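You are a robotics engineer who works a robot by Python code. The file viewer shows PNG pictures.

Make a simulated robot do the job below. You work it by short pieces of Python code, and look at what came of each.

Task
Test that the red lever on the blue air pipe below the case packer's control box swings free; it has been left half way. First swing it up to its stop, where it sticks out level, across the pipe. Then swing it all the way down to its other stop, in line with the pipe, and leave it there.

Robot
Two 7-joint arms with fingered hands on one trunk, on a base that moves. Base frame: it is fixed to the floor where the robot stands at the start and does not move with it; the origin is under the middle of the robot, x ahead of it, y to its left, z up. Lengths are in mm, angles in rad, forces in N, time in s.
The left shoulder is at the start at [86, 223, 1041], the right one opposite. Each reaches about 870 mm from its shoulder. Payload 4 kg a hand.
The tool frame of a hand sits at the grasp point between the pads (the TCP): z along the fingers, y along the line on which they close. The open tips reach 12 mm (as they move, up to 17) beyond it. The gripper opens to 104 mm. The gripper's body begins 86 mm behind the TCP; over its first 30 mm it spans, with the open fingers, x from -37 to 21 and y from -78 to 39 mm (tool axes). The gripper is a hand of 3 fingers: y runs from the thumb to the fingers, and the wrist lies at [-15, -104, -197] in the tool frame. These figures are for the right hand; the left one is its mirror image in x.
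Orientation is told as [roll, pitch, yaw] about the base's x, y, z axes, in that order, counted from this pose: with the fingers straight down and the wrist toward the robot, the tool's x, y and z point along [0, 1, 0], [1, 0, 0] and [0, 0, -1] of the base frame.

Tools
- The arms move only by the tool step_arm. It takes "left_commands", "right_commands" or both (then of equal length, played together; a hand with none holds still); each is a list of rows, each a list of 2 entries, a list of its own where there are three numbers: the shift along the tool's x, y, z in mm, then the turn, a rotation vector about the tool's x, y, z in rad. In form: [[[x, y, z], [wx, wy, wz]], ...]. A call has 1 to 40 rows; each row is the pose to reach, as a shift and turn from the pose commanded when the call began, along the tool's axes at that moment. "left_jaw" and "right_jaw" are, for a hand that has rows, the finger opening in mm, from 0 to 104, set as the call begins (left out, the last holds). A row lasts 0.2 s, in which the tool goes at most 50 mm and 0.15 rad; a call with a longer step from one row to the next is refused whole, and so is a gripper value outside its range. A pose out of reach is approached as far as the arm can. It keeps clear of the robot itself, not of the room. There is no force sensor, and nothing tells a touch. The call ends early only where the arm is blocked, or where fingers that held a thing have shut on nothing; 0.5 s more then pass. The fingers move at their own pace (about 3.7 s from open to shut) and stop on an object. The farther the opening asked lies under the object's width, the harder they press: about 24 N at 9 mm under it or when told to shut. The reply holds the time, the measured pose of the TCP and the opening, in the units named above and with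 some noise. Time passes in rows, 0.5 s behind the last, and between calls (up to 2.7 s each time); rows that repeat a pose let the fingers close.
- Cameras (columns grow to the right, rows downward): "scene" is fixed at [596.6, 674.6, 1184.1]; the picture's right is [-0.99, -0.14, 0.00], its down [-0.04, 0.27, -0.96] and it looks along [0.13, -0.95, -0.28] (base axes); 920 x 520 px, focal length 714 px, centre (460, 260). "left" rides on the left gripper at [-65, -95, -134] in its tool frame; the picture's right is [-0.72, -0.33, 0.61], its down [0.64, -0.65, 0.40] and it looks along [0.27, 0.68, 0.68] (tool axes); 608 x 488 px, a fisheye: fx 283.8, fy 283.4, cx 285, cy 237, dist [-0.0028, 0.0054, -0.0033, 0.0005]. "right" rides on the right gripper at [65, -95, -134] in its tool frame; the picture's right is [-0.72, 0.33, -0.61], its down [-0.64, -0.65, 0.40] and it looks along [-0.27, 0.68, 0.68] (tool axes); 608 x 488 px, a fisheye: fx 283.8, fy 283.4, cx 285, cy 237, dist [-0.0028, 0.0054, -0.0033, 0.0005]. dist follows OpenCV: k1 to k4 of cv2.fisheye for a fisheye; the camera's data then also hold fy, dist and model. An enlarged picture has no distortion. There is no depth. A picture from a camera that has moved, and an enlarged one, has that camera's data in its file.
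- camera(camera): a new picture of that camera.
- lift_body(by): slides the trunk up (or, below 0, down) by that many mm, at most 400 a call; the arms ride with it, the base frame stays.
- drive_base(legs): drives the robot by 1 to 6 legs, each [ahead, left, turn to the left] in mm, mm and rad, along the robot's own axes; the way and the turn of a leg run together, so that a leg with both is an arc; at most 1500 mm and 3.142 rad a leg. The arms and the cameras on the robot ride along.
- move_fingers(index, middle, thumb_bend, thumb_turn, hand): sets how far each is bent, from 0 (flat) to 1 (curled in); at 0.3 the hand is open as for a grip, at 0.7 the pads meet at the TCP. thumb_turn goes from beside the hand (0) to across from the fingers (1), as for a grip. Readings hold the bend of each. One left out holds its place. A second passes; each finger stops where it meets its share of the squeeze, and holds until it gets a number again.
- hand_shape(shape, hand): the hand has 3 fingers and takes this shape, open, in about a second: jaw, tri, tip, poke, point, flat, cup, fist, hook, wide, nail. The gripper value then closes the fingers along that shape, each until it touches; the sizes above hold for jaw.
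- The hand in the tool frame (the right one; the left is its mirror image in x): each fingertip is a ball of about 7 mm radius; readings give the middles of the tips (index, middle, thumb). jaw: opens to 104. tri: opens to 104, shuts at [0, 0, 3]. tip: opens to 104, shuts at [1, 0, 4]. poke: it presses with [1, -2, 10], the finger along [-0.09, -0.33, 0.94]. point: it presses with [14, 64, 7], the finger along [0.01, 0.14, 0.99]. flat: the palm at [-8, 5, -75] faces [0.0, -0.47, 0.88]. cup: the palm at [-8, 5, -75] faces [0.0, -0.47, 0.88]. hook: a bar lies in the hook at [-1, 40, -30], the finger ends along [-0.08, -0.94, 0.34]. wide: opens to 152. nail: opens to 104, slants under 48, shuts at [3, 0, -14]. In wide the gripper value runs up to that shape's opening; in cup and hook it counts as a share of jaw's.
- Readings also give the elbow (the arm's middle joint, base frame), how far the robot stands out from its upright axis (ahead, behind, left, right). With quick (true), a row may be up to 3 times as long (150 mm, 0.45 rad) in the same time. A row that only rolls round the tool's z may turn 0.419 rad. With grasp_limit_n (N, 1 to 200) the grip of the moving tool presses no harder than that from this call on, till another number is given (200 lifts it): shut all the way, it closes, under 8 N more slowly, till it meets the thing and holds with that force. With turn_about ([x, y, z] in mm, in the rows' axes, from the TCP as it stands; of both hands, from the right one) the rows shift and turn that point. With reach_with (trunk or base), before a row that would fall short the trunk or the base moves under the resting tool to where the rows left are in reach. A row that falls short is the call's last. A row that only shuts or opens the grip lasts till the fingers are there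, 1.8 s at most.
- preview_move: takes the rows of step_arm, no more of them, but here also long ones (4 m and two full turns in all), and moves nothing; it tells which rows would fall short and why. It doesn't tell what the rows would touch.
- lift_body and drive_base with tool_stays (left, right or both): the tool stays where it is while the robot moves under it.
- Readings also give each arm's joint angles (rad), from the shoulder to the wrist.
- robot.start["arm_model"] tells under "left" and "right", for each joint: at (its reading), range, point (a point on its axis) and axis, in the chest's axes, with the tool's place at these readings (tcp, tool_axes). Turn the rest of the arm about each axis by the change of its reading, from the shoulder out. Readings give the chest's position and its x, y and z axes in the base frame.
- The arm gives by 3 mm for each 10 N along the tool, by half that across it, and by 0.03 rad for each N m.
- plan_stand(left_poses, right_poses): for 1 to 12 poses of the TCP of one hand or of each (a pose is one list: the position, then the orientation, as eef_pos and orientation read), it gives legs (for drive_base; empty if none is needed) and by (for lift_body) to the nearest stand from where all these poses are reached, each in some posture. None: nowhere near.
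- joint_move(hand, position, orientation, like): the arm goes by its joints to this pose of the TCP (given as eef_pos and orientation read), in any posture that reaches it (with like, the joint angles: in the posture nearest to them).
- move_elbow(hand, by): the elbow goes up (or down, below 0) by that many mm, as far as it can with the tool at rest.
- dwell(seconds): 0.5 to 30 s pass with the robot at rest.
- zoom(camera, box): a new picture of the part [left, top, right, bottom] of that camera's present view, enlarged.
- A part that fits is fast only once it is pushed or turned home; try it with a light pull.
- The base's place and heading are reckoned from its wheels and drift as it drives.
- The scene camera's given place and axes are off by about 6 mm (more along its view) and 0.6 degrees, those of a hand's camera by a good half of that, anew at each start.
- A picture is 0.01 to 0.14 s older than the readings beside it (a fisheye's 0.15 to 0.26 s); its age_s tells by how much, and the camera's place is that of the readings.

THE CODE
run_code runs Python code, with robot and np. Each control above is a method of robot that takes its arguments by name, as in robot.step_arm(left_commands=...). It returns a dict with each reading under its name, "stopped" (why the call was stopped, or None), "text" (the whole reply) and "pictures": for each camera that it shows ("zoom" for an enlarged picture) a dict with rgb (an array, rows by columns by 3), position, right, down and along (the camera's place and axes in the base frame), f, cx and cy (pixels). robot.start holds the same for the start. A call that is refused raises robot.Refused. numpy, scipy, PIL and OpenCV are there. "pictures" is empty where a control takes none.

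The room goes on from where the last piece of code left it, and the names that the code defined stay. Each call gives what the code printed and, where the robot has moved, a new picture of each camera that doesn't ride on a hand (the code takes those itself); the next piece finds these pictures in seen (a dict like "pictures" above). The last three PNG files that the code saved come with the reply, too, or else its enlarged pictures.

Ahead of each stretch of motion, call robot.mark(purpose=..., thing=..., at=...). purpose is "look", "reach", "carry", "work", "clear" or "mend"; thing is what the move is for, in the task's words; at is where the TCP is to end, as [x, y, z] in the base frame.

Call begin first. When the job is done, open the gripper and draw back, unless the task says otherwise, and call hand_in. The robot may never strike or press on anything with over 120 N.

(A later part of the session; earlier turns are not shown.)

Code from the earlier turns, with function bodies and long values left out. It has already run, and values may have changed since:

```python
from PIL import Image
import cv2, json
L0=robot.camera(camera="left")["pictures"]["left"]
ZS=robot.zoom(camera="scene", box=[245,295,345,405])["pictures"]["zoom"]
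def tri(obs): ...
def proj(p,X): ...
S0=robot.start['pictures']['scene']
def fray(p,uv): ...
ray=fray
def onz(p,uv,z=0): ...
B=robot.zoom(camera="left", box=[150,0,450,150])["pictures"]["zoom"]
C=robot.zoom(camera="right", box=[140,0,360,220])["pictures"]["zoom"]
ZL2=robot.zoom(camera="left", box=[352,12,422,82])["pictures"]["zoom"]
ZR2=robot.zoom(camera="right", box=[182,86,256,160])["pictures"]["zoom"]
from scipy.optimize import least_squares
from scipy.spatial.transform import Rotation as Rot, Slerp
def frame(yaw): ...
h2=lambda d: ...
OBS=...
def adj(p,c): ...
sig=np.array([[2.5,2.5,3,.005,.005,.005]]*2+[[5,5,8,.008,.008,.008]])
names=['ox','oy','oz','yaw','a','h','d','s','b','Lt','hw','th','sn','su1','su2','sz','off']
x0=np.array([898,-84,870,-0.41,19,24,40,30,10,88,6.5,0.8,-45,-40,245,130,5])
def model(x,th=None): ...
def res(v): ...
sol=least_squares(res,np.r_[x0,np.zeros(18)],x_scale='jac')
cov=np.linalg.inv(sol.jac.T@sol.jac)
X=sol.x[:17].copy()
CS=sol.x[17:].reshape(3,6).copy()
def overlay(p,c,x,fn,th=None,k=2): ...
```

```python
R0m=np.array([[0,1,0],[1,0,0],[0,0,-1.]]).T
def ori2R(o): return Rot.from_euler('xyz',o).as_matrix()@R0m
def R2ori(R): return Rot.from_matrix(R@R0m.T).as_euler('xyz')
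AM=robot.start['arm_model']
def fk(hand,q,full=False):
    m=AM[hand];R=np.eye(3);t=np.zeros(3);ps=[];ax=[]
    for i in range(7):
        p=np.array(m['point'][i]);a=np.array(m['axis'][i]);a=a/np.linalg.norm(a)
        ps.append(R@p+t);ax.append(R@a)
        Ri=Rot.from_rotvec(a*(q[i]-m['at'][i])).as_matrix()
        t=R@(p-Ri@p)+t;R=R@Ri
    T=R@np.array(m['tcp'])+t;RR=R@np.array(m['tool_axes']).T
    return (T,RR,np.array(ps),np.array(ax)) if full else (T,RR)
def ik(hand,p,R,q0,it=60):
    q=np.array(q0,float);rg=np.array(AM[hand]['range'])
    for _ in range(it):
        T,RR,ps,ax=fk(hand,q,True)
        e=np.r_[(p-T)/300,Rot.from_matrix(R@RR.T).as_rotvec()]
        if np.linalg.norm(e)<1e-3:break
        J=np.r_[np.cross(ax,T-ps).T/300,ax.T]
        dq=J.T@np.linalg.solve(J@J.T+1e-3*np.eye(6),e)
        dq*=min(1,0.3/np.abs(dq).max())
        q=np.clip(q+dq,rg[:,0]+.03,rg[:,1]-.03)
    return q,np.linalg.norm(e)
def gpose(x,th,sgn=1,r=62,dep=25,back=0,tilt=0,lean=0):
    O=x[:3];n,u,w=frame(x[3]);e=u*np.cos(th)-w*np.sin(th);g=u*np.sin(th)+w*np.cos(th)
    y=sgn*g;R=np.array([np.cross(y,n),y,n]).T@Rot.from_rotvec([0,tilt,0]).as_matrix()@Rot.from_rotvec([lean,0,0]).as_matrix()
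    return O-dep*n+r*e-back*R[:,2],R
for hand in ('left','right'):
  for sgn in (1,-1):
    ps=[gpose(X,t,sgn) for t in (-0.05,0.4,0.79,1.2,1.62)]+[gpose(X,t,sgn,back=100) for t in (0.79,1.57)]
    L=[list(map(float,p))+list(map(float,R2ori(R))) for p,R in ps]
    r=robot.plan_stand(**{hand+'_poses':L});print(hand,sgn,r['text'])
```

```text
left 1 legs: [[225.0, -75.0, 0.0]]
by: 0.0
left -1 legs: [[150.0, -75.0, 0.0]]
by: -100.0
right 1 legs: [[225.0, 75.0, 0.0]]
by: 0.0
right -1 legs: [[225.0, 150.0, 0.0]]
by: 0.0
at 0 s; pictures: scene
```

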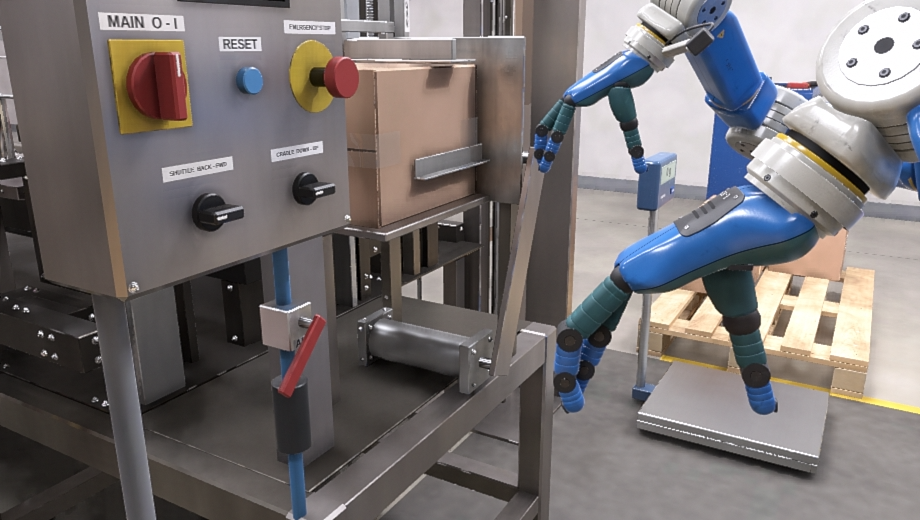

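```python
st=robot.start
def cur(r,hand='left'): return np.array(r[hand+'_eef_pos'],float),ori2R(r[hand+'_orientation'])
def rows(p0,Rc,poses): return [[list(map(float,Rc.T@(p-p0))),list(map(float,Rot.from_matrix(Rc.T@R).as_rotvec()))] for p,R in poses]
def interp(a,b,N=None,ds=40,da=0.12):
    rv=Rot.from_matrix(a[1].T@b[1]).as_rotvec()
    if N is None:N=max(1,int(np.ceil(max(np.linalg.norm(b[0]-a[0])/ds,np.linalg.norm(rv)/da))))
    return [(a[0]+(b[0]-a[0])*s,a[1]@Rot.from_rotvec(rv*s).as_matrix()) for s in np.arange(1,N+1)/N]
n,u,w=frame(X[3]);O=X[:3]
mf=lambda Y:np.array([(Y-O)@n,(Y-O)@u,Y[2]])
print('scale',onz(S0,(636,428)),onz(S0,(818,470)))
p0,Rc=cur(st);chest=np.array(st['chest position'])
for sgn in (1,-1):
 for (fw,lf,hd,dz) in [(100,0,-0.38,0),(100,60,-0.38,0),(130,60,-0.38,0),(130,100,-0.38,0),(100,60,-0.38,-100),(60,60,-0.38,-150),(120,60,-0.55,0)]:
    Rb=Rot.from_euler('z',hd).as_matrix();tb=fw*n+lf*u+dz*w
    loc=lambda P_:(Rb.T@(P_[0]-tb),Rb.T@P_[1])
    pre=loc(gpose(X,.79,sgn,back=80))
    path=interp((p0,Rc),pre);k0=len(path)
    path+=[loc(gpose(X,.79,sgn,back=b)) for b in (40,0)]+[loc(gpose(X,t,sgn)) for t in list(np.linspace(.79,-.06,5)[1:])+list(np.linspace(-.06,1.63,9)[1:])]+[loc(gpose(X,1.57,sgn,back=b)) for b in (50,100)]
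    q=np.array(AM['left']['at']);Q=[];E=[]
    for p,R in path:
        q,e=ik('left',p-chest,R,q);Q.append(q);E.append(e)
    Q=np.array(Q);rg=np.array(AM['left']['range'])
    print(sgn,(fw,lf,hd,dz),len(path),k0,'err',round(max(E),3),'margin',np.minimum(Q-rg[:,0],rg[:,1]-Q).min(0))
    print('   ',robot.preview_move(left_commands=rows(p0,Rc,path[-40:]))['text'][:400].replace('\n',' | '))
```

```text
scale [  316.531 -1496.977     0.   ] [ -194.369 -1318.719     0.   ]
1 (100, 0, -0.38, 0) 31 15 err 0.001 margin [1.205 0.248 2.212 0.195 0.681 0.403 0.114]
    every row is in reach | left fingertips at the last pose, as now bent (base frame): [[637.0, 319.0, 819.0], [639.0, 320.0, 802.0], [637.0, 202.0, 813.0]]
1 (100, 60, -0.38, 0) 31 15 err 0.0 margin [1.294 0.402 2.006 0.179 0.955 0.395 0.096]
    every row is in reach | left fingertips at the last pose, as now bent (base frame): [[638.0, 259.0, 819.0], [639.0, 260.0, 802.0], [637.0, 142.0, 813.0]]
1 (130, 60, -0.38, 0) 31 15 err 0.0 margin [1.234 0.41  2.028 0.139 0.988 0.394 0.14 ]
    every row is in reach | left fingertips at the last pose, as now bent (base frame): [[608.0, 259.0, 819.0], [609.0, 260.0, 802.0], [607.0, 142.0, 813.0]]
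1 (130, 100, -0.38, 0) 31 15 err 0.0 margin [1.319 0.432 1.885 0.131 1.124 0.389 0.082]
    every row is in reach | left fingertips at the last pose, as now bent (base frame): [[608.0, 219.0, 819.0], [609.0, 220.0, 802.0], [607.0, 102.0, 813.0]]
1 (100, 60, -0.38, -100) 31 15 err 0.0 margin [1.426 0.466 2.019 0.168 1.317 0.383 0.357]
    every row is in reach | left fingertips at the last pose, as now bent (base frame): [[637.0, 259.0, 919.0], [638.0, 260.0, 902.0], [637.0, 142.0, 913.0]]
1 (60, 60, -0.38, -150) 31 15 err 0.0 margin [1.575 0.492 1.988 0.227 1.412 0.379 0.393]
    every row is in reach | left fingertips at the last pose, as now bent (base frame): [[677.0, 259.0, 969.0], [678.0, 260.0, 952.0], [677.0, 142.0, 963.0]]
1 (120, 60, -0.55, 0) 31 15 err 0.0 margin [1.086 0.491 2.223 0.1   1.01  0.397 0.179]
    every row is in reach | left fingertips at the last pose, as now bent (base frame): [[565.0, 360.0, 819.0], [566.0, 361.0, 802.0], [584.0, 244.0, 813.0]]
-1 (100, 0, -0.38, 0) 38 22 err 0.001 margin [1.185 1.104 0.416 0.286 1.767 0.338 1.509]
    every row is in reach | left fingertips at the last pose, as now bent (base frame): [[638.0, 203.0, 807.0], [639.0, 202.0, 824.0], [636.0, 320.0, 813.0]]
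-1 (100, 60, -0.38, 0) 38 22 err 0.0 margin [1.301 1.206 0.638 0.277 1.77  0.333 1.44 ]
    every row is in reach | left fingertips at the last pose, as now bent (base frame): [[638.0, 143.0, 807.0], [639.0, 142.0, 824.0], [637.0, 260.0, 813.0]]
-1 (130, 60, -0.38, 0) 38 22 err 0.001 margin [1.303 1.152 0.754 0.222 1.768 0.332 1.416]
    every row is in reach | left fingertips at the last pose, as now bent (base frame): [[608.0, 143.0, 807.0], [609.0, 142.0, 824.0], [607.0, 260.0, 813.0]]
-1 (130, 100, -0.38, 0) 38 22 err 0.001 margin [1.346 1.18  0.787 0.22  1.77  0.329 1.451]
    every row is in reach | left fingertips at the last pose, as now bent (base frame): [[608.0, 103.0, 807.0], [609.0, 102.0, 824.0], [607.0, 220.0, 813.0]]
-1 (100, 60, -0.38, -100) 38 22 err 0.001 margin [1.455 1.091 1.128 0.281 1.762 0.326 1.001]
    every row is in reach | left fingertips at the last pose, as now bent (base frame): [[638.0, 143.0, 907.0], [639.0, 142.0, 924.0], [636.0, 260.0, 913.0]]
-1 (60, 60, -0.38, -150) 38 22 err 0.001 margin [1.446 1.16  1.257 0.366 0.762 0.323 0.761]
    every row is in reach | left fingertips at the last pose, as now bent (base frame): [[678.0, 143.0, 957.0], [679.0, 142.0, 974.0], [676.0, 260.0, 963.0]]
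-1 (120, 60, -0.55, 0) 37 21 err 0.001 margin [1.02  0.949 0.949 0.185 1.759 0.332 1.349]
    every row is in reach | left fingertips at the last pose, as now bent (base frame): [[585.0, 245.0, 807.0], [586.0, 244.0, 824.0], [564.0, 360.0, 813.0]]
at 0 s; pictures: scene
```

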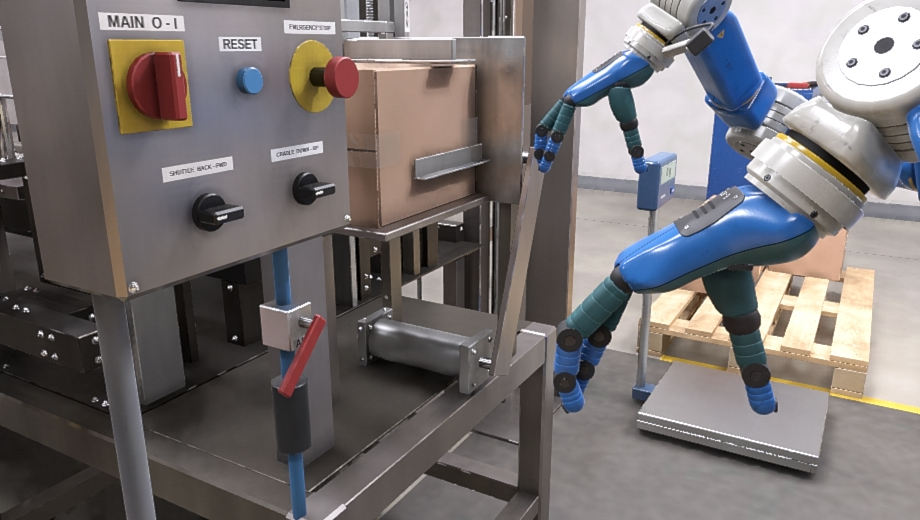

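```python
print('frame far corner',mf(onz(S0,(556,327),600)))
tb=100*n+60*u
robot.mark(purpose="reach",thing="red lever on the blue air pipe",at=[float(v) for v in tb+Rot.from_euler('z',-0.381).apply(p0)])
r=robot.drive_base(legs=[[110,38,-0.387]])
print(r['text'])
L1=robot.camera(camera="left")["pictures"]["left"]
R1=robot.camera(camera="right")["pictures"]["right"]
Image.fromarray(L1['rgb']).save('a.png');Image.fromarray(R1['rgb']).save('b.png')
print(mf(cur(r)[0]),mf(cur(r,'right')[0]))
```

```text
frame far corner [  -1.917 -811.368  600.   ]
t: 2.0
left_eef_pos: [697.4, 39.4, 964.9]
left_orientation: [0.001, 0.004, -0.384]
left_opening: 103.8
left_shape: jaw
left_bend: [0.3, 0.3, 0.3, 0.97]
left_fingertips: [[-5.4, 58.3, 3.0], [11.4, 58.6, 4.0], [0.3, -59.4, 1.8]]
left_joint angles: [0.888, 1.189, -0.349, 2.135, 1.15, -1.707, 0.897]
left_elbow: [541.4, 368.6, 1006.5]
right_eef_pos: [553.5, -410.0, 1036.3]
right_orientation: [-0.001, 0.004, -0.387]
right_opening: 103.9
right_shape: jaw
right_bend: [0.3, 0.3, 0.3, 0.97]
right_fingertips: [[7.0, 58.0, 3.5], [-11.0, 58.9, 4.2], [0.4, -59.0, 1.7]]
right_joint angles: [1.201, 1.192, -0.518, 1.918, -1.89, 1.717, -2.293]
right_elbow: [218.5, -525.6, 1065.6]
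trunk travel left (down, up): [-449.0, 491.0]
robot x, y, heading: [117.5, 20.0, -0.388]
stands out: [643.0, 347.0, 565.0, 544.0]
chest position: [118.0, 16.5, 1033.2]
chest axes: [[0.9269, -0.3752, -0.0032], [0.3753, 0.9269, -0.0001], [0.003, -0.0011, 1.0]]
[-228.177   34.984  964.9  ] [-194.593 -435.696 1036.3  ]
at 2 s; pictures: scene, a.png, b.png
```

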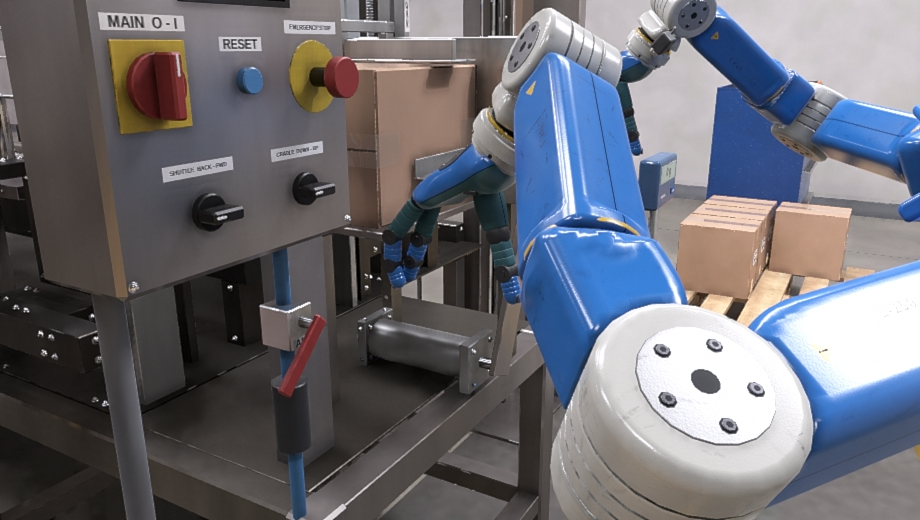

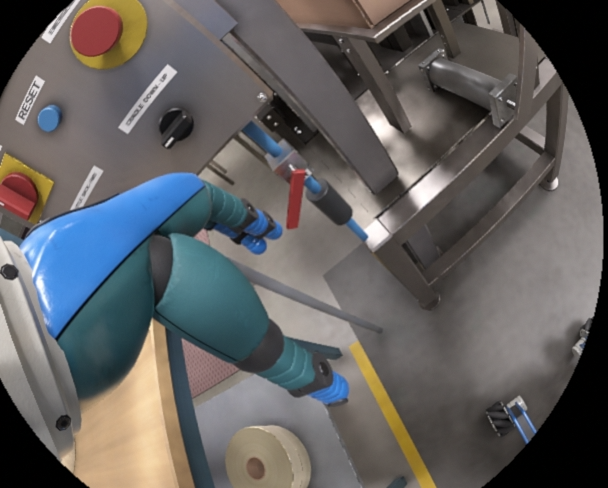

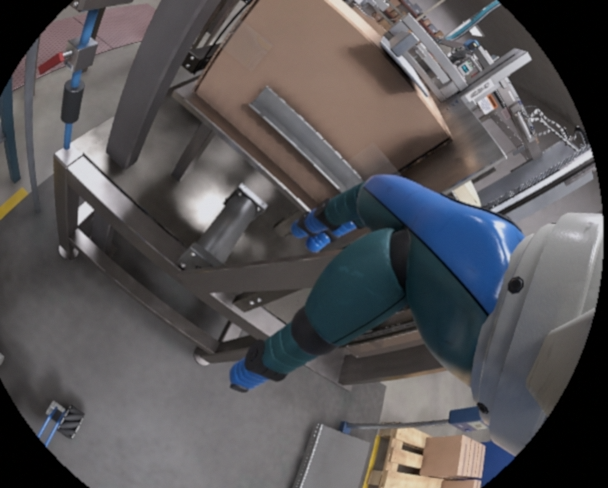

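```python
r1=r
ZL3=robot.zoom(camera="left", box=[240,130,345,235])["pictures"]["zoom"]
ZL3b=robot.zoom(camera="left", box=[235,70,295,130])["pictures"]["zoom"]
overlay(ZL3,CS[0],X,'a.png');overlay(ZL3b,CS[0],X,'b.png',k=1)
p0,Rc=cur(r1)
def ease(a,b,N):
    rv=Rot.from_matrix(a[1].T@b[1]).as_rotvec()
    v=np.minimum(1,np.minimum(np.arange(1,N+1),np.arange(N,0,-1))/3);S=np.cumsum(v)/v.sum()
    return [(a[0]+(b[0]-a[0])*s,a[1]@Rot.from_rotvec(rv*s).as_matrix()) for s in S]
pre=gpose(X,.79,1,back=60)
path=ease((p0,Rc),pre,17)
full=path+[gpose(X,.79,1,back=b) for b in (30,0)]+[gpose(X,t,1) for t in list(np.linspace(.79,-.08,5)[1:])+list(np.linspace(-.08,1.65,9)[1:])]+[gpose(X,1.57,1,back=b) for b in (50,100,150)]
print(robot.preview_move(left_commands=rows(p0,Rc,full))['text'])
Rch=np.array(r1['chest axes']).T;ch=np.array(r1['chest position']);q=np.array(r1['left_joint angles'])
for p,R in full:
    q,e=ik('left',Rch.T@(p-ch),Rch.T@R,q);ps=fk('left',q,True)[2]
    print(np.round(q,2),np.round(mf(ch+Rch@ps[3])),np.round(mf(ch+Rch@ps[5])),np.round(mf(p+R@[0,74,5])))
```

```text
every row is in reach
left fingertips at the last pose, as now bent (base frame): [[757.0, 41.0, 819.0], [758.0, 41.0, 802.0], [712.0, -68.0, 813.0]]
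[ 0.86  1.19 -0.35  2.15  1.11 -1.67  0.91] [-495.  285. 1002.] [-335.   52. 1156.] [-151.   36.  959.]
[ 0.81  1.19 -0.33  2.18  1.04 -1.61  0.96] [-504.  289.  994.] [-342.   54. 1142.] [-145.   38.  958.]
[ 0.72  1.2  -0.31  2.23  0.92 -1.52  1.03] [-517.  295.  981.] [-351.   57. 1119.] [-136.   42.  956.]
[ 0.64  1.19 -0.3   2.27  0.79 -1.44  1.11] [-530.  298.  966.] [-358.   58. 1094.] [-128.   46.  954.]
[ 0.56  1.17 -0.3   2.3   0.63 -1.37  1.19] [-541.  299.  949.] [-364.   57. 1067.] [-121.   51.  951.]
[ 0.48  1.13 -0.31  2.31  0.45 -1.3   1.27] [-551.  296.  929.] [-368.   56. 1040.] [-114.   55.  948.]
[ 0.41  1.08 -0.33  2.31  0.27 -1.24  1.35] [-560.  290.  906.] [-370.   53. 1011.] [-109.   60.  945.]
[ 0.35  1.01 -0.35  2.29  0.07 -1.18  1.43] [-569.  280.  880.] [-370.   49.  981.] [-104.   64.  941.]
[ 0.3   0.93 -0.37  2.26 -0.14 -1.11  1.51] [-578.  266.  853.] [-368.   43.  950.] [-99.  69. 936.]
[ 0.25  0.84 -0.38  2.21 -0.34 -1.05  1.61] [-587.  248.  827.] [-363.   37.  920.] [-96.  73. 930.]
[ 0.21  0.74 -0.39  2.14 -0.56 -0.97  1.72] [-595.  225.  801.] [-356.   29.  889.] [-92.  78. 924.]
[ 0.18  0.63 -0.39  2.05 -0.78 -0.9   1.85] [-601.  199.  779.] [-346.   21.  858.] [-89.  82. 917.]
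[ 0.17  0.53 -0.38  1.95 -1.02 -0.85  2.03] [-604.  171.  761.] [-334.   12.  829.] [-87.  86. 909.]
[ 0.18  0.44 -0.37  1.84 -1.26 -0.84  2.24] [-602.  146.  750.] [-319.    2.  799.] [-84.  90. 901.]
[ 0.21  0.38 -0.39  1.71 -1.47 -0.88  2.47] [-592.  127.  745.] [-302.   -9.  771.] [-82.  93. 891.]
[ 0.24  0.36 -0.4   1.61 -1.58 -0.95  2.61] [-581.  118.  746.] [-289.  -16.  753.] [-81.  95. 885.]
[ 0.26  0.34 -0.41  1.56 -1.63 -0.98  2.68] [-575.  113.  746.] [-282.  -20.  745.] [-80.  96. 881.]
[ 0.35  0.33 -0.41  1.44 -1.63 -0.98  2.72] [-548.  106.  756.] [-252.  -20.  745.] [-50.  96. 881.]
[ 0.44  0.32 -0.41  1.31 -1.64 -0.97  2.78] [-521.   98.  768.] [-222.  -20.  745.] [-20.  96. 881.]
[ 0.44  0.4  -0.45  1.31 -1.72 -0.94  2.72] [-521.  123.  776.] [-222.    8.  743.] [-20.  92. 902.]
[ 0.44  0.49 -0.48  1.33 -1.79 -0.9   2.66] [-521.  149.  787.] [-222.   36.  748.] [-20.  84. 921.]
[ 0.45  0.58 -0.52  1.35 -1.86 -0.85  2.59] [-521.  173.  801.] [-222.   62.  759.] [-20.  72. 938.]
[ 0.46  0.67 -0.55  1.39 -1.92 -0.79  2.52] [-521.  196.  817.] [-222.   85.  775.] [-20.  56. 952.]
[ 0.45  0.58 -0.52  1.35 -1.86 -0.85  2.59] [-521.  173.  801.] [-222.   62.  759.] [-20.  71. 938.]
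[ 0.44  0.5  -0.49  1.33 -1.79 -0.91  2.66] [-521.  149.  788.] [-222.   36.  748.] [-20.  84. 921.]
[ 0.44  0.41 -0.45  1.31 -1.72 -0.95  2.72] [-520.  124.  777.] [-222.    9.  743.] [-20.  92. 902.]
[ 0.44  0.32 -0.41  1.31 -1.64 -0.98  2.78] [-520.   99.  768.] [-222.  -19.  745.] [-20.  96. 881.]
[ 0.44  0.24 -0.37  1.31 -1.55 -1.    2.82] [-520.   73.  762.] [-222.  -46.  752.] [-20.  96. 861.]
[ 0.44  0.15 -0.33  1.33 -1.46 -1.01  2.86] [-521.   48.  758.] [-222.  -71.  764.] [-20.  91. 840.]
[ 0.45  0.07 -0.27  1.36 -1.36 -1.03  2.88] [-521.   24.  757.] [-222.  -93.  782.] [-20.  82. 822.]
[ 0.46 -0.01 -0.22  1.39 -1.25 -1.04  2.9 ] [-521.    0.  758.] [-222. -110.  804.] [-20.  69. 805.]
[ 0.3   0.02 -0.28  1.58 -1.3  -1.06  2.82] [-566.   12.  736.] [-272. -104.  796.] [-70.  74. 811.]
[ 0.16  0.02 -0.33  1.76 -1.32 -1.08  2.77] [-611.   16.  722.] [-322. -104.  796.] [-120.   74.  811.]
[ 0.01  0.03 -0.4   1.92 -1.35 -1.09  2.74] [-657.   20.  714.] [-372. -104.  796.] [-170.   74.  811.]
at 2 s; pictures: scene, a.png, b.png
```

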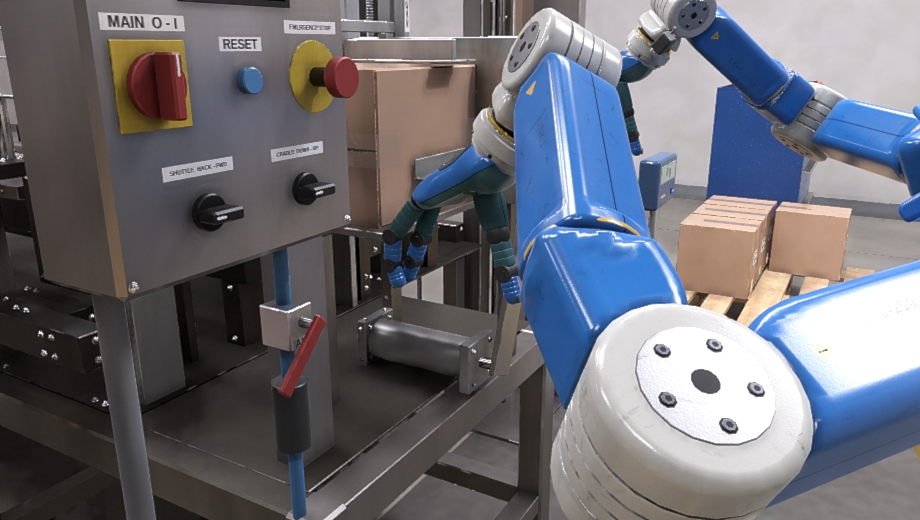

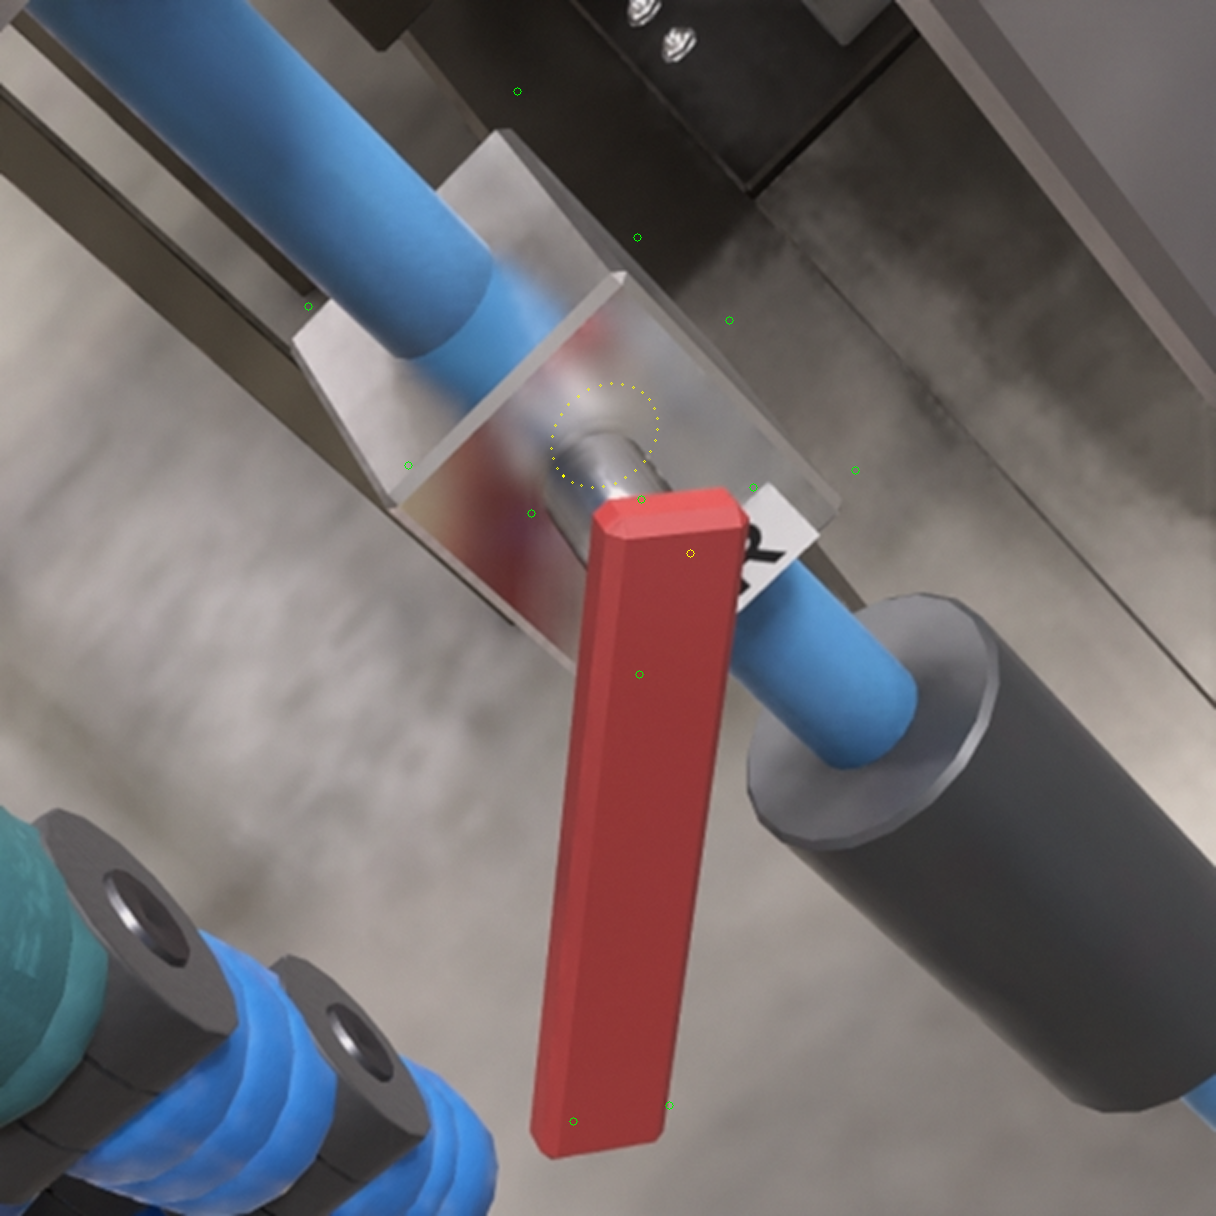

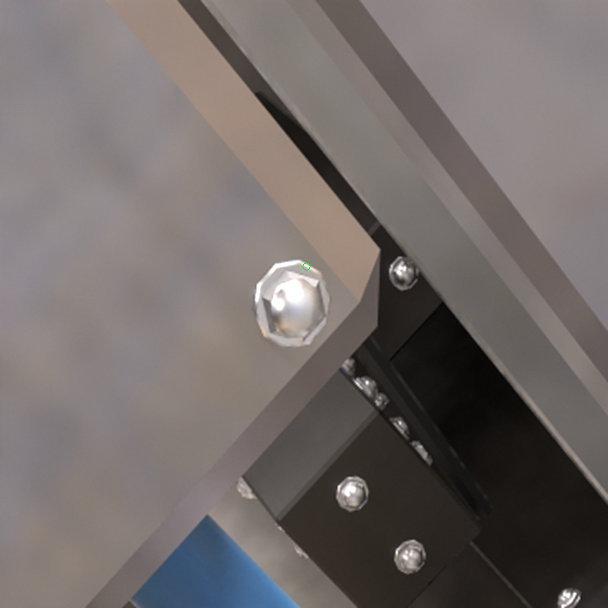

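```python
fl=lambda v:[float(a) for a in v]
ZR3=robot.zoom(camera="right", box=[30,20,110,100])["pictures"]["zoom"]
robot.mark(purpose="reach",thing="red lever on the blue air pipe",at=fl(pre[0]))
r2=robot.step_arm(left_commands=rows(p0,Rc,path),left_jaw=48)
print(r2['text']);print(pre[0],R2ori(pre[1]))
L2=robot.camera(camera="left")["pictures"]["left"]
Image.fromarray(L2['rgb']).save('a.png')
overlay(ZR3,CS[1],X,'b.png')
```

```text
t: 6.3
left_eef_pos: [832.7, -4.4, 831.7]
left_orientation: [-1.576, -0.781, 1.188]
left_opening: 47.6
left_shape: jaw
left_bend: [0.52, 0.52, 0.51, 1.0]
left_fingertips: [[-6.4, 31.5, 4.0], [11.1, 31.3, 3.7], [0.0, -32.2, 3.3]]
left_joint angles: [0.26, 0.367, -0.428, 1.58, -1.602, -0.997, 2.674]
left_elbow: [405.1, 246.1, 747.4]
right_eef_pos: [552.0, -410.3, 1037.4]
right_orientation: [0.0, 0.001, -0.383]
right_opening: 103.9
right_shape: jaw
right_bend: [0.3, 0.3, 0.3, 0.97]
right_fingertips: [[7.0, 58.0, 3.5], [-11.0, 58.9, 4.2], [0.4, -59.0, 1.7]]
right_joint angles: [1.199, 1.192, -0.518, 1.918, -1.89, 1.717, -2.293]
right_elbow: [218.5, -525.6, 1065.6]
left joints allow a turn about the tool's z of: [6.109, -1.745]
trunk travel left (down, up): [-449.0, 491.0]
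robot x, y, heading: [117.4, 20.0, -0.388]
stands out: [687.0, 347.0, 398.0, 545.0]
chest position: [117.6, 15.2, 1032.9]
chest axes: [[0.9271, -0.3749, -0.0024], [0.3749, 0.9271, 0.0005], [0.002, -0.0014, 1.0]]
[833.523  -5.823 828.912] [-1.571 -0.781  1.19 ]
at 6 s; pictures: scene, a.png, b.png
```

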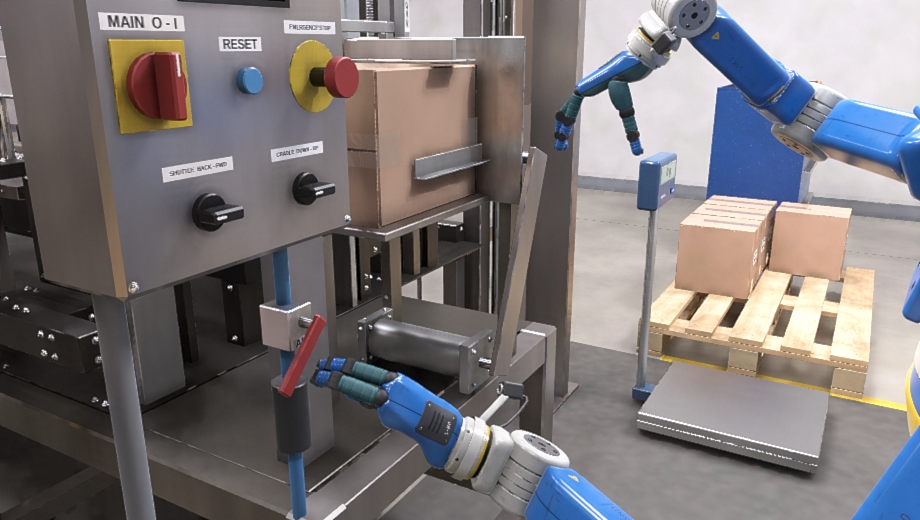

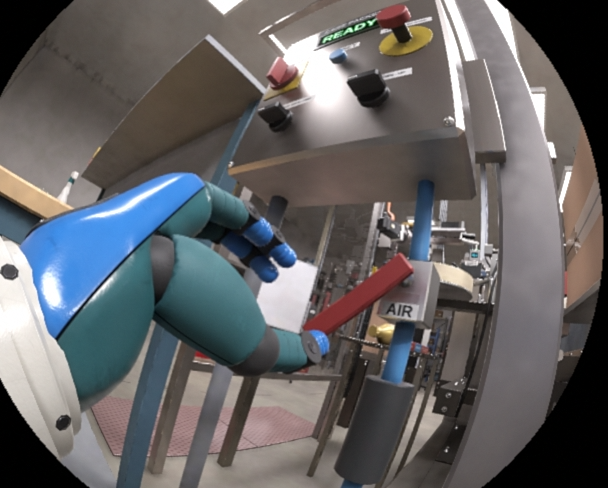

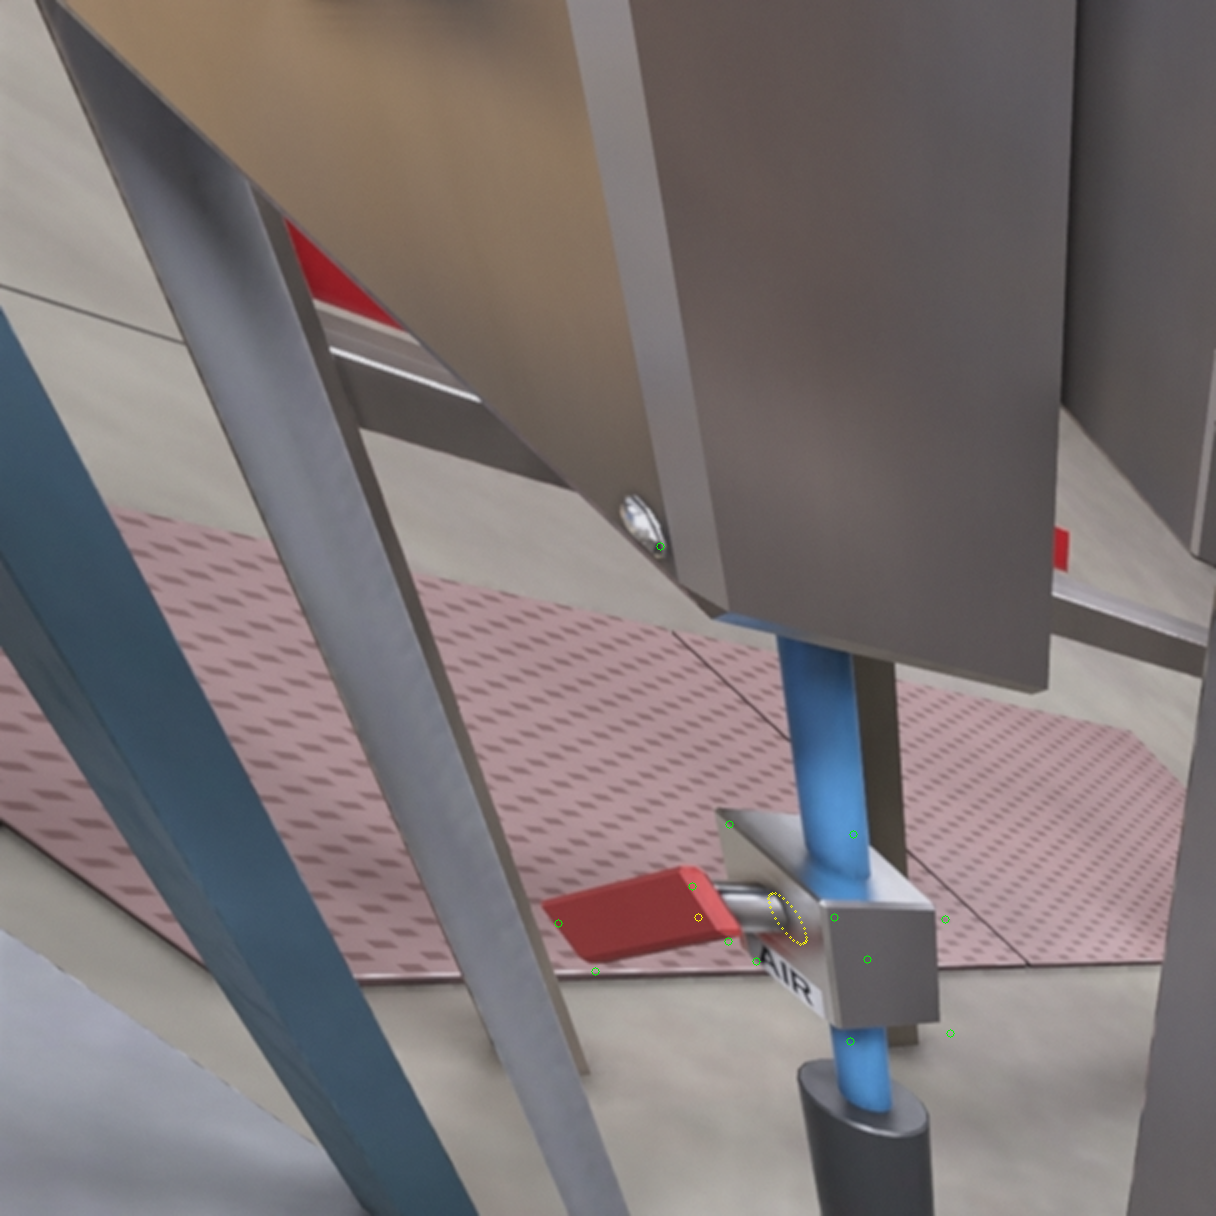

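```python
rr=robot.zoom(camera="left", box=[295,215,455,375]);ZL4=rr["pictures"]["zoom"];print(rr['text'][:300])
ZL4b=robot.zoom(camera="left", box=[215,90,475,350])["pictures"]["zoom"]
ZS4=robot.zoom(camera="scene", box=[250,295,410,415])["pictures"]["zoom"]
overlay(ZL4,CS[0],X,'a.png');overlay(ZL4b,CS[0],X,'b.png')
def tipsov(p,c,r,fn,k=2):
    q=adj(p,c);im=np.array(Image.open(fn));pp,RR=cur(r)
    for t in r['left_fingertips']:
        Y=pp+RR@np.array(t);uv=(proj(q,Y)+.5)*k-.5
        cv2.circle(im,(int(uv[0]),int(uv[1])),int(7*k*q['f']/((Y-q['position'])@q['along'])),(255,0,255),1)
    Image.fromarray(im).save(fn)
overlay(ZS4,CS[2],X,'c.png');tipsov(ZS4,CS[2],r2,'c.png');tipsov(ZL4b,CS[0],r2,'b.png')
for p in (L2,ZL4,ZL4b):print({k:v for k,v in p.items() if k!='rgb'})
```

```text
2.97 times; it has an f, cx and cy of its own
{'position': array([664.9, -58.6, 810.7]), 'right': array([ 0.291, -0.914,  0.283]), 'down': array([ 0.374, -0.164, -0.913]), 'along': array([0.881, 0.371, 0.294]), 'f': 283.8, 'cx': 285.0, 'cy': 237.0, 'fy': 283.4, 'dist': array([-0.003,  0.005, -0.003,  0.001]), 'model': 'fisheye', 'age_s': 0.204}
{'position': array([664.9, -58.6, 810.7]), 'right': array([ 0.291, -0.914,  0.283]), 'down': array([ 0.374, -0.164, -0.913]), 'along': array([0.881, 0.371, 0.294]), 'f': 844.1, 'cx': -29.9, 'cy': 82.0, 'age_s': 0.204}
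{'position': array([664.9, -58.6, 810.7]), 'right': array([ 0.291, -0.914,  0.283]), 'down': array([ 0.374, -0.164, -0.913]), 'along': array([0.881, 0.371, 0.294]), 'f': 507.2, 'cx': 147.5, 'cy': 351.4, 'age_s': 0.204}
at 6 s; pictures: a.png, c.png, b.png
```

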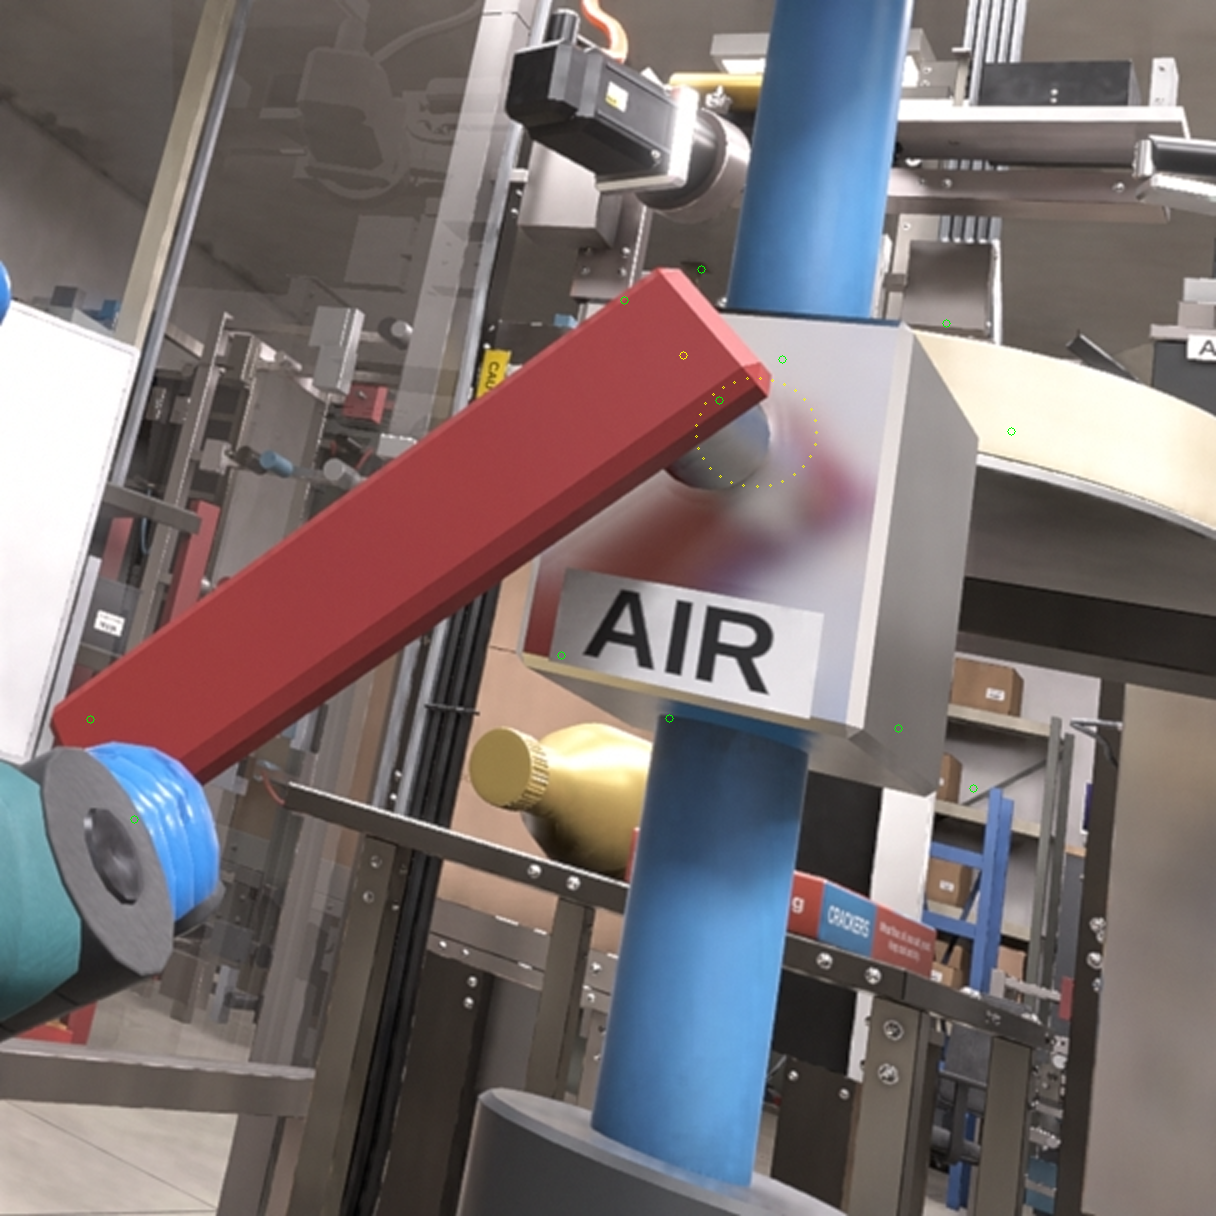

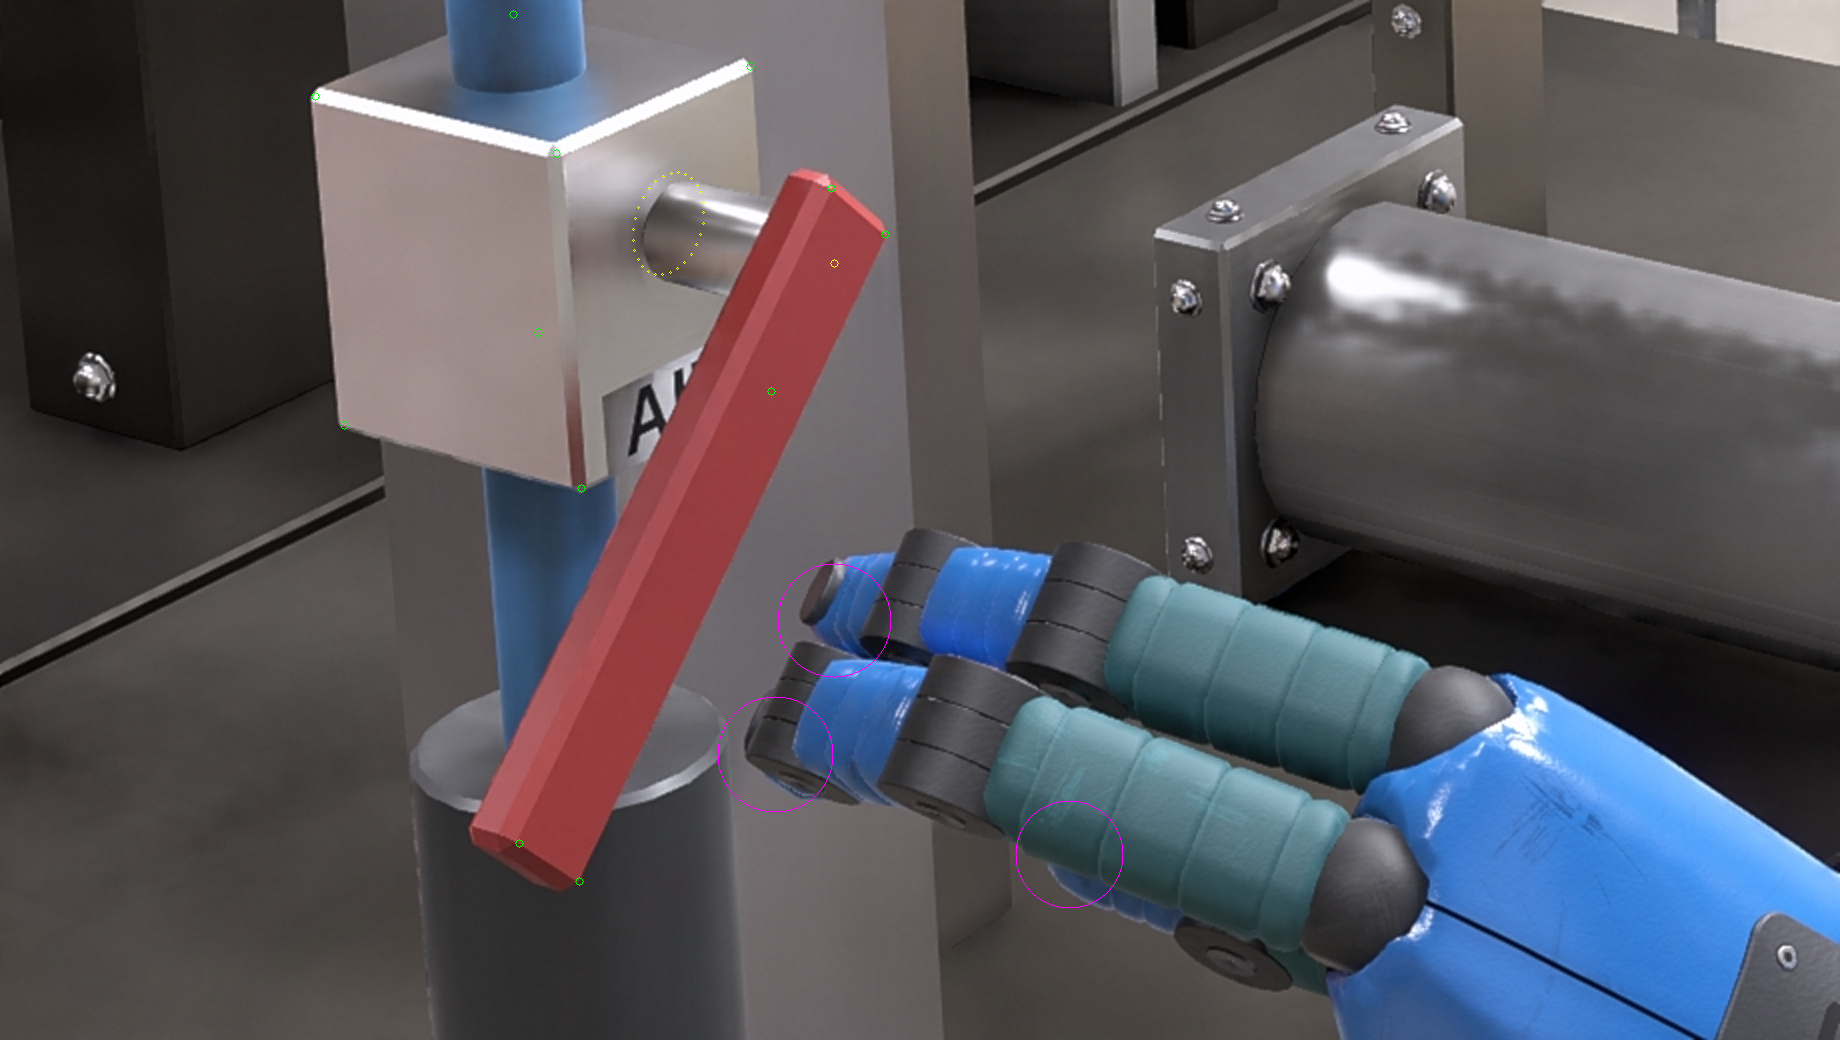

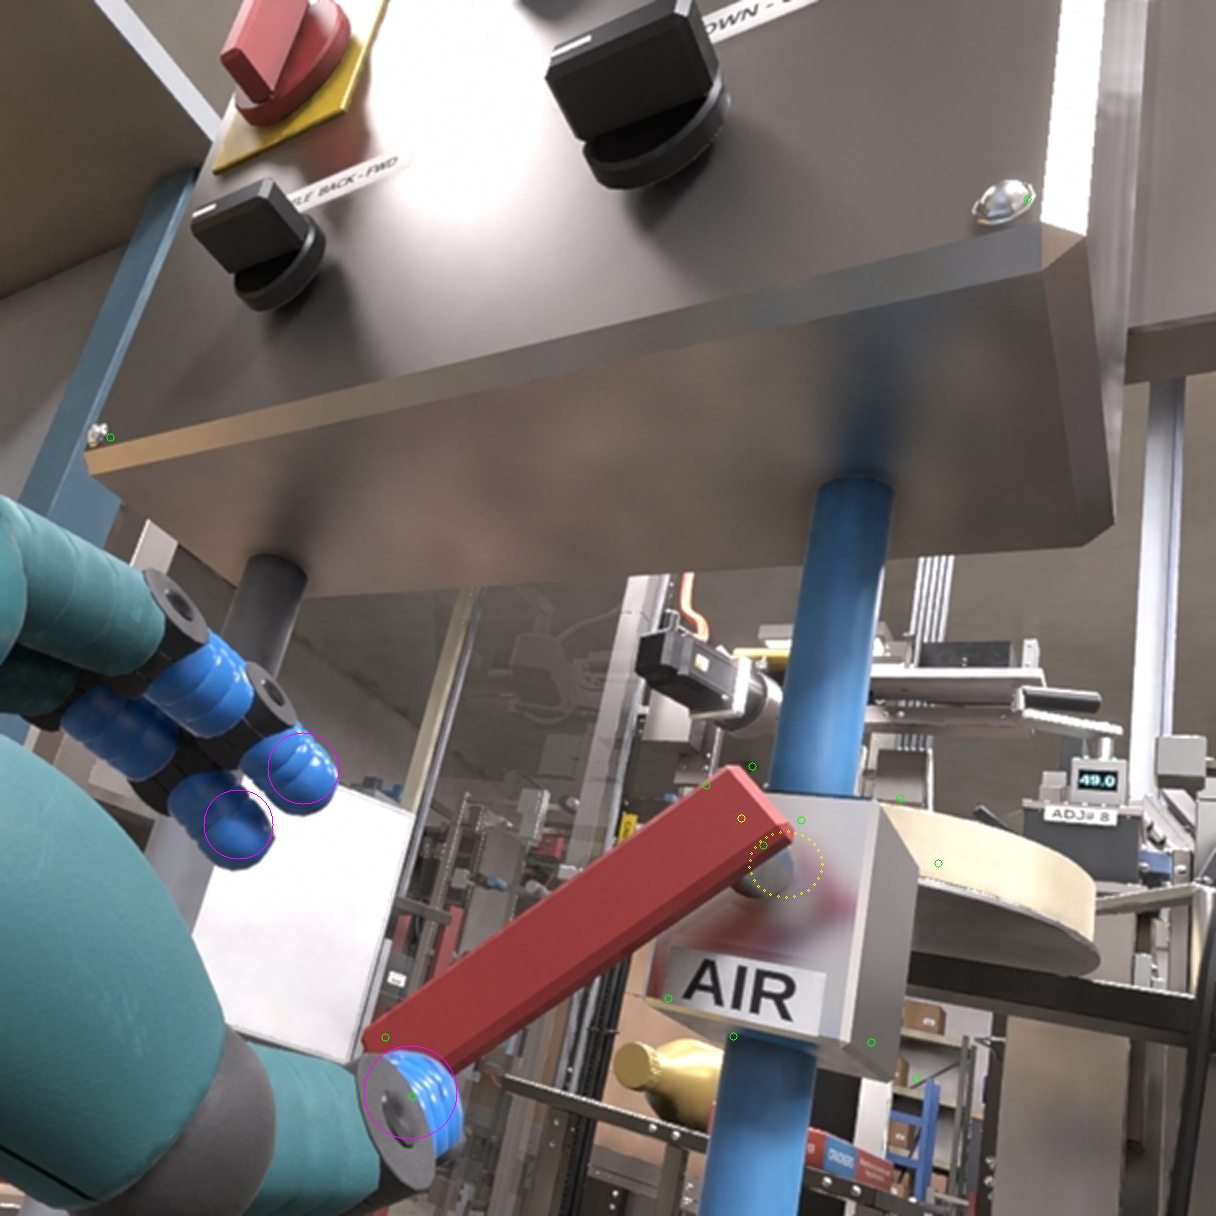

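```python
# (camera, shot, picture, observations)
OB=[(ci,{0:0,1:1,2:-1}[ci],p,dict(ob)) for ci,p,ob in OBS]
OB[1][3].update(h2(dict(stem=(750,623))));OB[2][3].update(dict(stem=(493,126)))
OB+=[(0,2,ZL3,h2(dict(pu=(625,540),pl=(741,527),tu=(555,1158),tl=(655,1141),tfl=(393,503),tfr=(622,274),tbl=(293,343),tbr=(503,130),bfr=(841,502),stem=(598,481)))),
(0,2,ZL3b,dict(sBR=(291,303))),
(1,3,ZR3,h2(dict(pu=(680,872),pl=(716,928),tu=(543,907),tl=(581,957),tfl=(717,809),tfr=(823,904),tbr=(934,907),bfr=(838,1028),bbr=(939,1021),sBR=(643,526)))),
(0,4,ZL4,h2(dict(pu=(661,270),pl=(743,363),tu=(53,720),tfr=(905,326),bfl=(520,660),bfr=(854,731),tbr=(978,436),bbr=(936,792),stem=(712,438)))),
(0,4,ZL4b,h2(dict(sBR=(1003,202),sBL=(97,436),f0=(304,779),f1=(238,833)))),
(2,-1,ZS4,h2(dict(f0=(862,612))))]
pp,RR=cur(r2);FT={'f%d'%i:pp+RR@np.array(t) for i,t in enumerate(r2['left_fingertips'])}
def drift(q,d):
    Rz=Rot.from_euler('z',d[2]).as_matrix();c=np.array([117,20,0.]);q=dict(q)
    q['position']=Rz@(q['position']-c)+c+[d[0],d[1],0]
    for k in ('right','down','along'):q[k]=Rz@q[k]
    return q
NS=5
def camq(v,ci,sh,p):
    cs=v[17:35].reshape(3,6);d=v[35:38];ns=v[38:].reshape(-1,6)
    q=adj(p,cs[ci]+(ns[sh] if 0<=sh<len(ns) else 0))
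    return drift(q,d) if sh<2 else q
def res2(v):
    m=model(v[:17]);m['stem']=v[:3]-frame(v[3])[0];m.update(FT);r=[]
    for ci,sh,p,ob in OB:
        q=camq(v,ci,sh,p)
        for k,uv in ob.items():
            o,d=ray(q,uv);r+=list(np.cross(m[k]-o,d)/({'s':0.7,'f':1.2}.get(k[0],0.35)))
    return np.r_[r,v[17:35]/sig.ravel(),v[35:38]/[5,5,.01],(v[38:].reshape(-1,6)/[.7,.7,.7,.002,.002,.002]).ravel()]
sol=least_squares(res2,np.r_[X,CS.ravel(),np.zeros(3+6*NS)],x_scale='jac')
cov=np.linalg.inv(sol.jac.T@sol.jac)
for k,v,s in zip(names,sol.x,np.sqrt(np.diag(cov))):print(k,round(v,3),round(s,3))
V=sol.x.copy();print(V[17:35].reshape(3,6),V[35:38],V[38:].reshape(-1,6),sol.cost)
X2=V[:17].copy()
g=gpose(X2,X2[11],1);print(g[0],R2ori(g[1]),'in tool frame',RR.T@(g[0]-pp),Rot.from_matrix(RR.T@g[1]).as_rotvec())
c=robot.camera(camera="left");print(c.keys(),c['text'])
print(robot.preview_move(left_commands=[[[0,0,0],[0,0,0]]]));print(FT)
```

```text
ox 896.494 0.947
oy -72.532 0.808
oz 872.672 0.62
yaw -0.378 0.003
a 19.093 0.112
h 23.979 0.124
d 43.111 0.289
s 29.744 0.233
b 7.973 0.23
Lt 85.461 0.399
hw 7.065 0.086
th 0.787 0.002
sn -46.088 0.55
su1 -37.951 0.432
su2 238.311 1.117
sz 119.789 0.582
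off 7.306 0.209
[[ 0.969 -1.541  6.064 -0.002 -0.003 -0.004]
 [-1.635  0.88  -5.517  0.005 -0.006 -0.001]
 [-4.734  2.777  5.693 -0.01  -0.     0.003]] [0.188 2.009 0.002] [[ 0.195  0.202 -0.099 -0.001  0.     0.   ]
 [-0.007 -0.172  0.089  0.001 -0.001  0.001]
 [-0.408 -0.072 -0.031 -0.    -0.001 -0.001]
 [-0.121  0.241 -0.39   0.     0.    -0.001]
 [ 0.289 -0.25   0.46   0.001  0.    -0.   ]] 34.45947993461219
[889.391 -22.646 828.741] [-1.571 -0.783  1.193] in tool frame [ 5.402  0.934 59.376] [-0.004  0.009  0.002]
dict_keys(['stopped', 'text', 'taken', 'pictures']) taken
{'stopped': None, 'text': 'every row is in reach\nleft fingertips at the last pose, as now bent (base frame): [[842.0, 10.0, 857.0], [847.0, 21.0, 845.0], [826.0, -27.0, 809.0]]', 'every row is in reach': '', 'left fingertips at the last pose, as now bent (base frame)': [[842.0, 10.0, 857.0], [847.0, 21.0, 845.0], [826.0, -27.0, 809.0]], 'pictures': {}}
{'f0': array([843.047,  10.678, 858.436]), 'f1': array([847.402,  22.053, 845.865]), 'f2': array([827.215, -26.857, 809.044])}
at 6 s; pictures: scene
```

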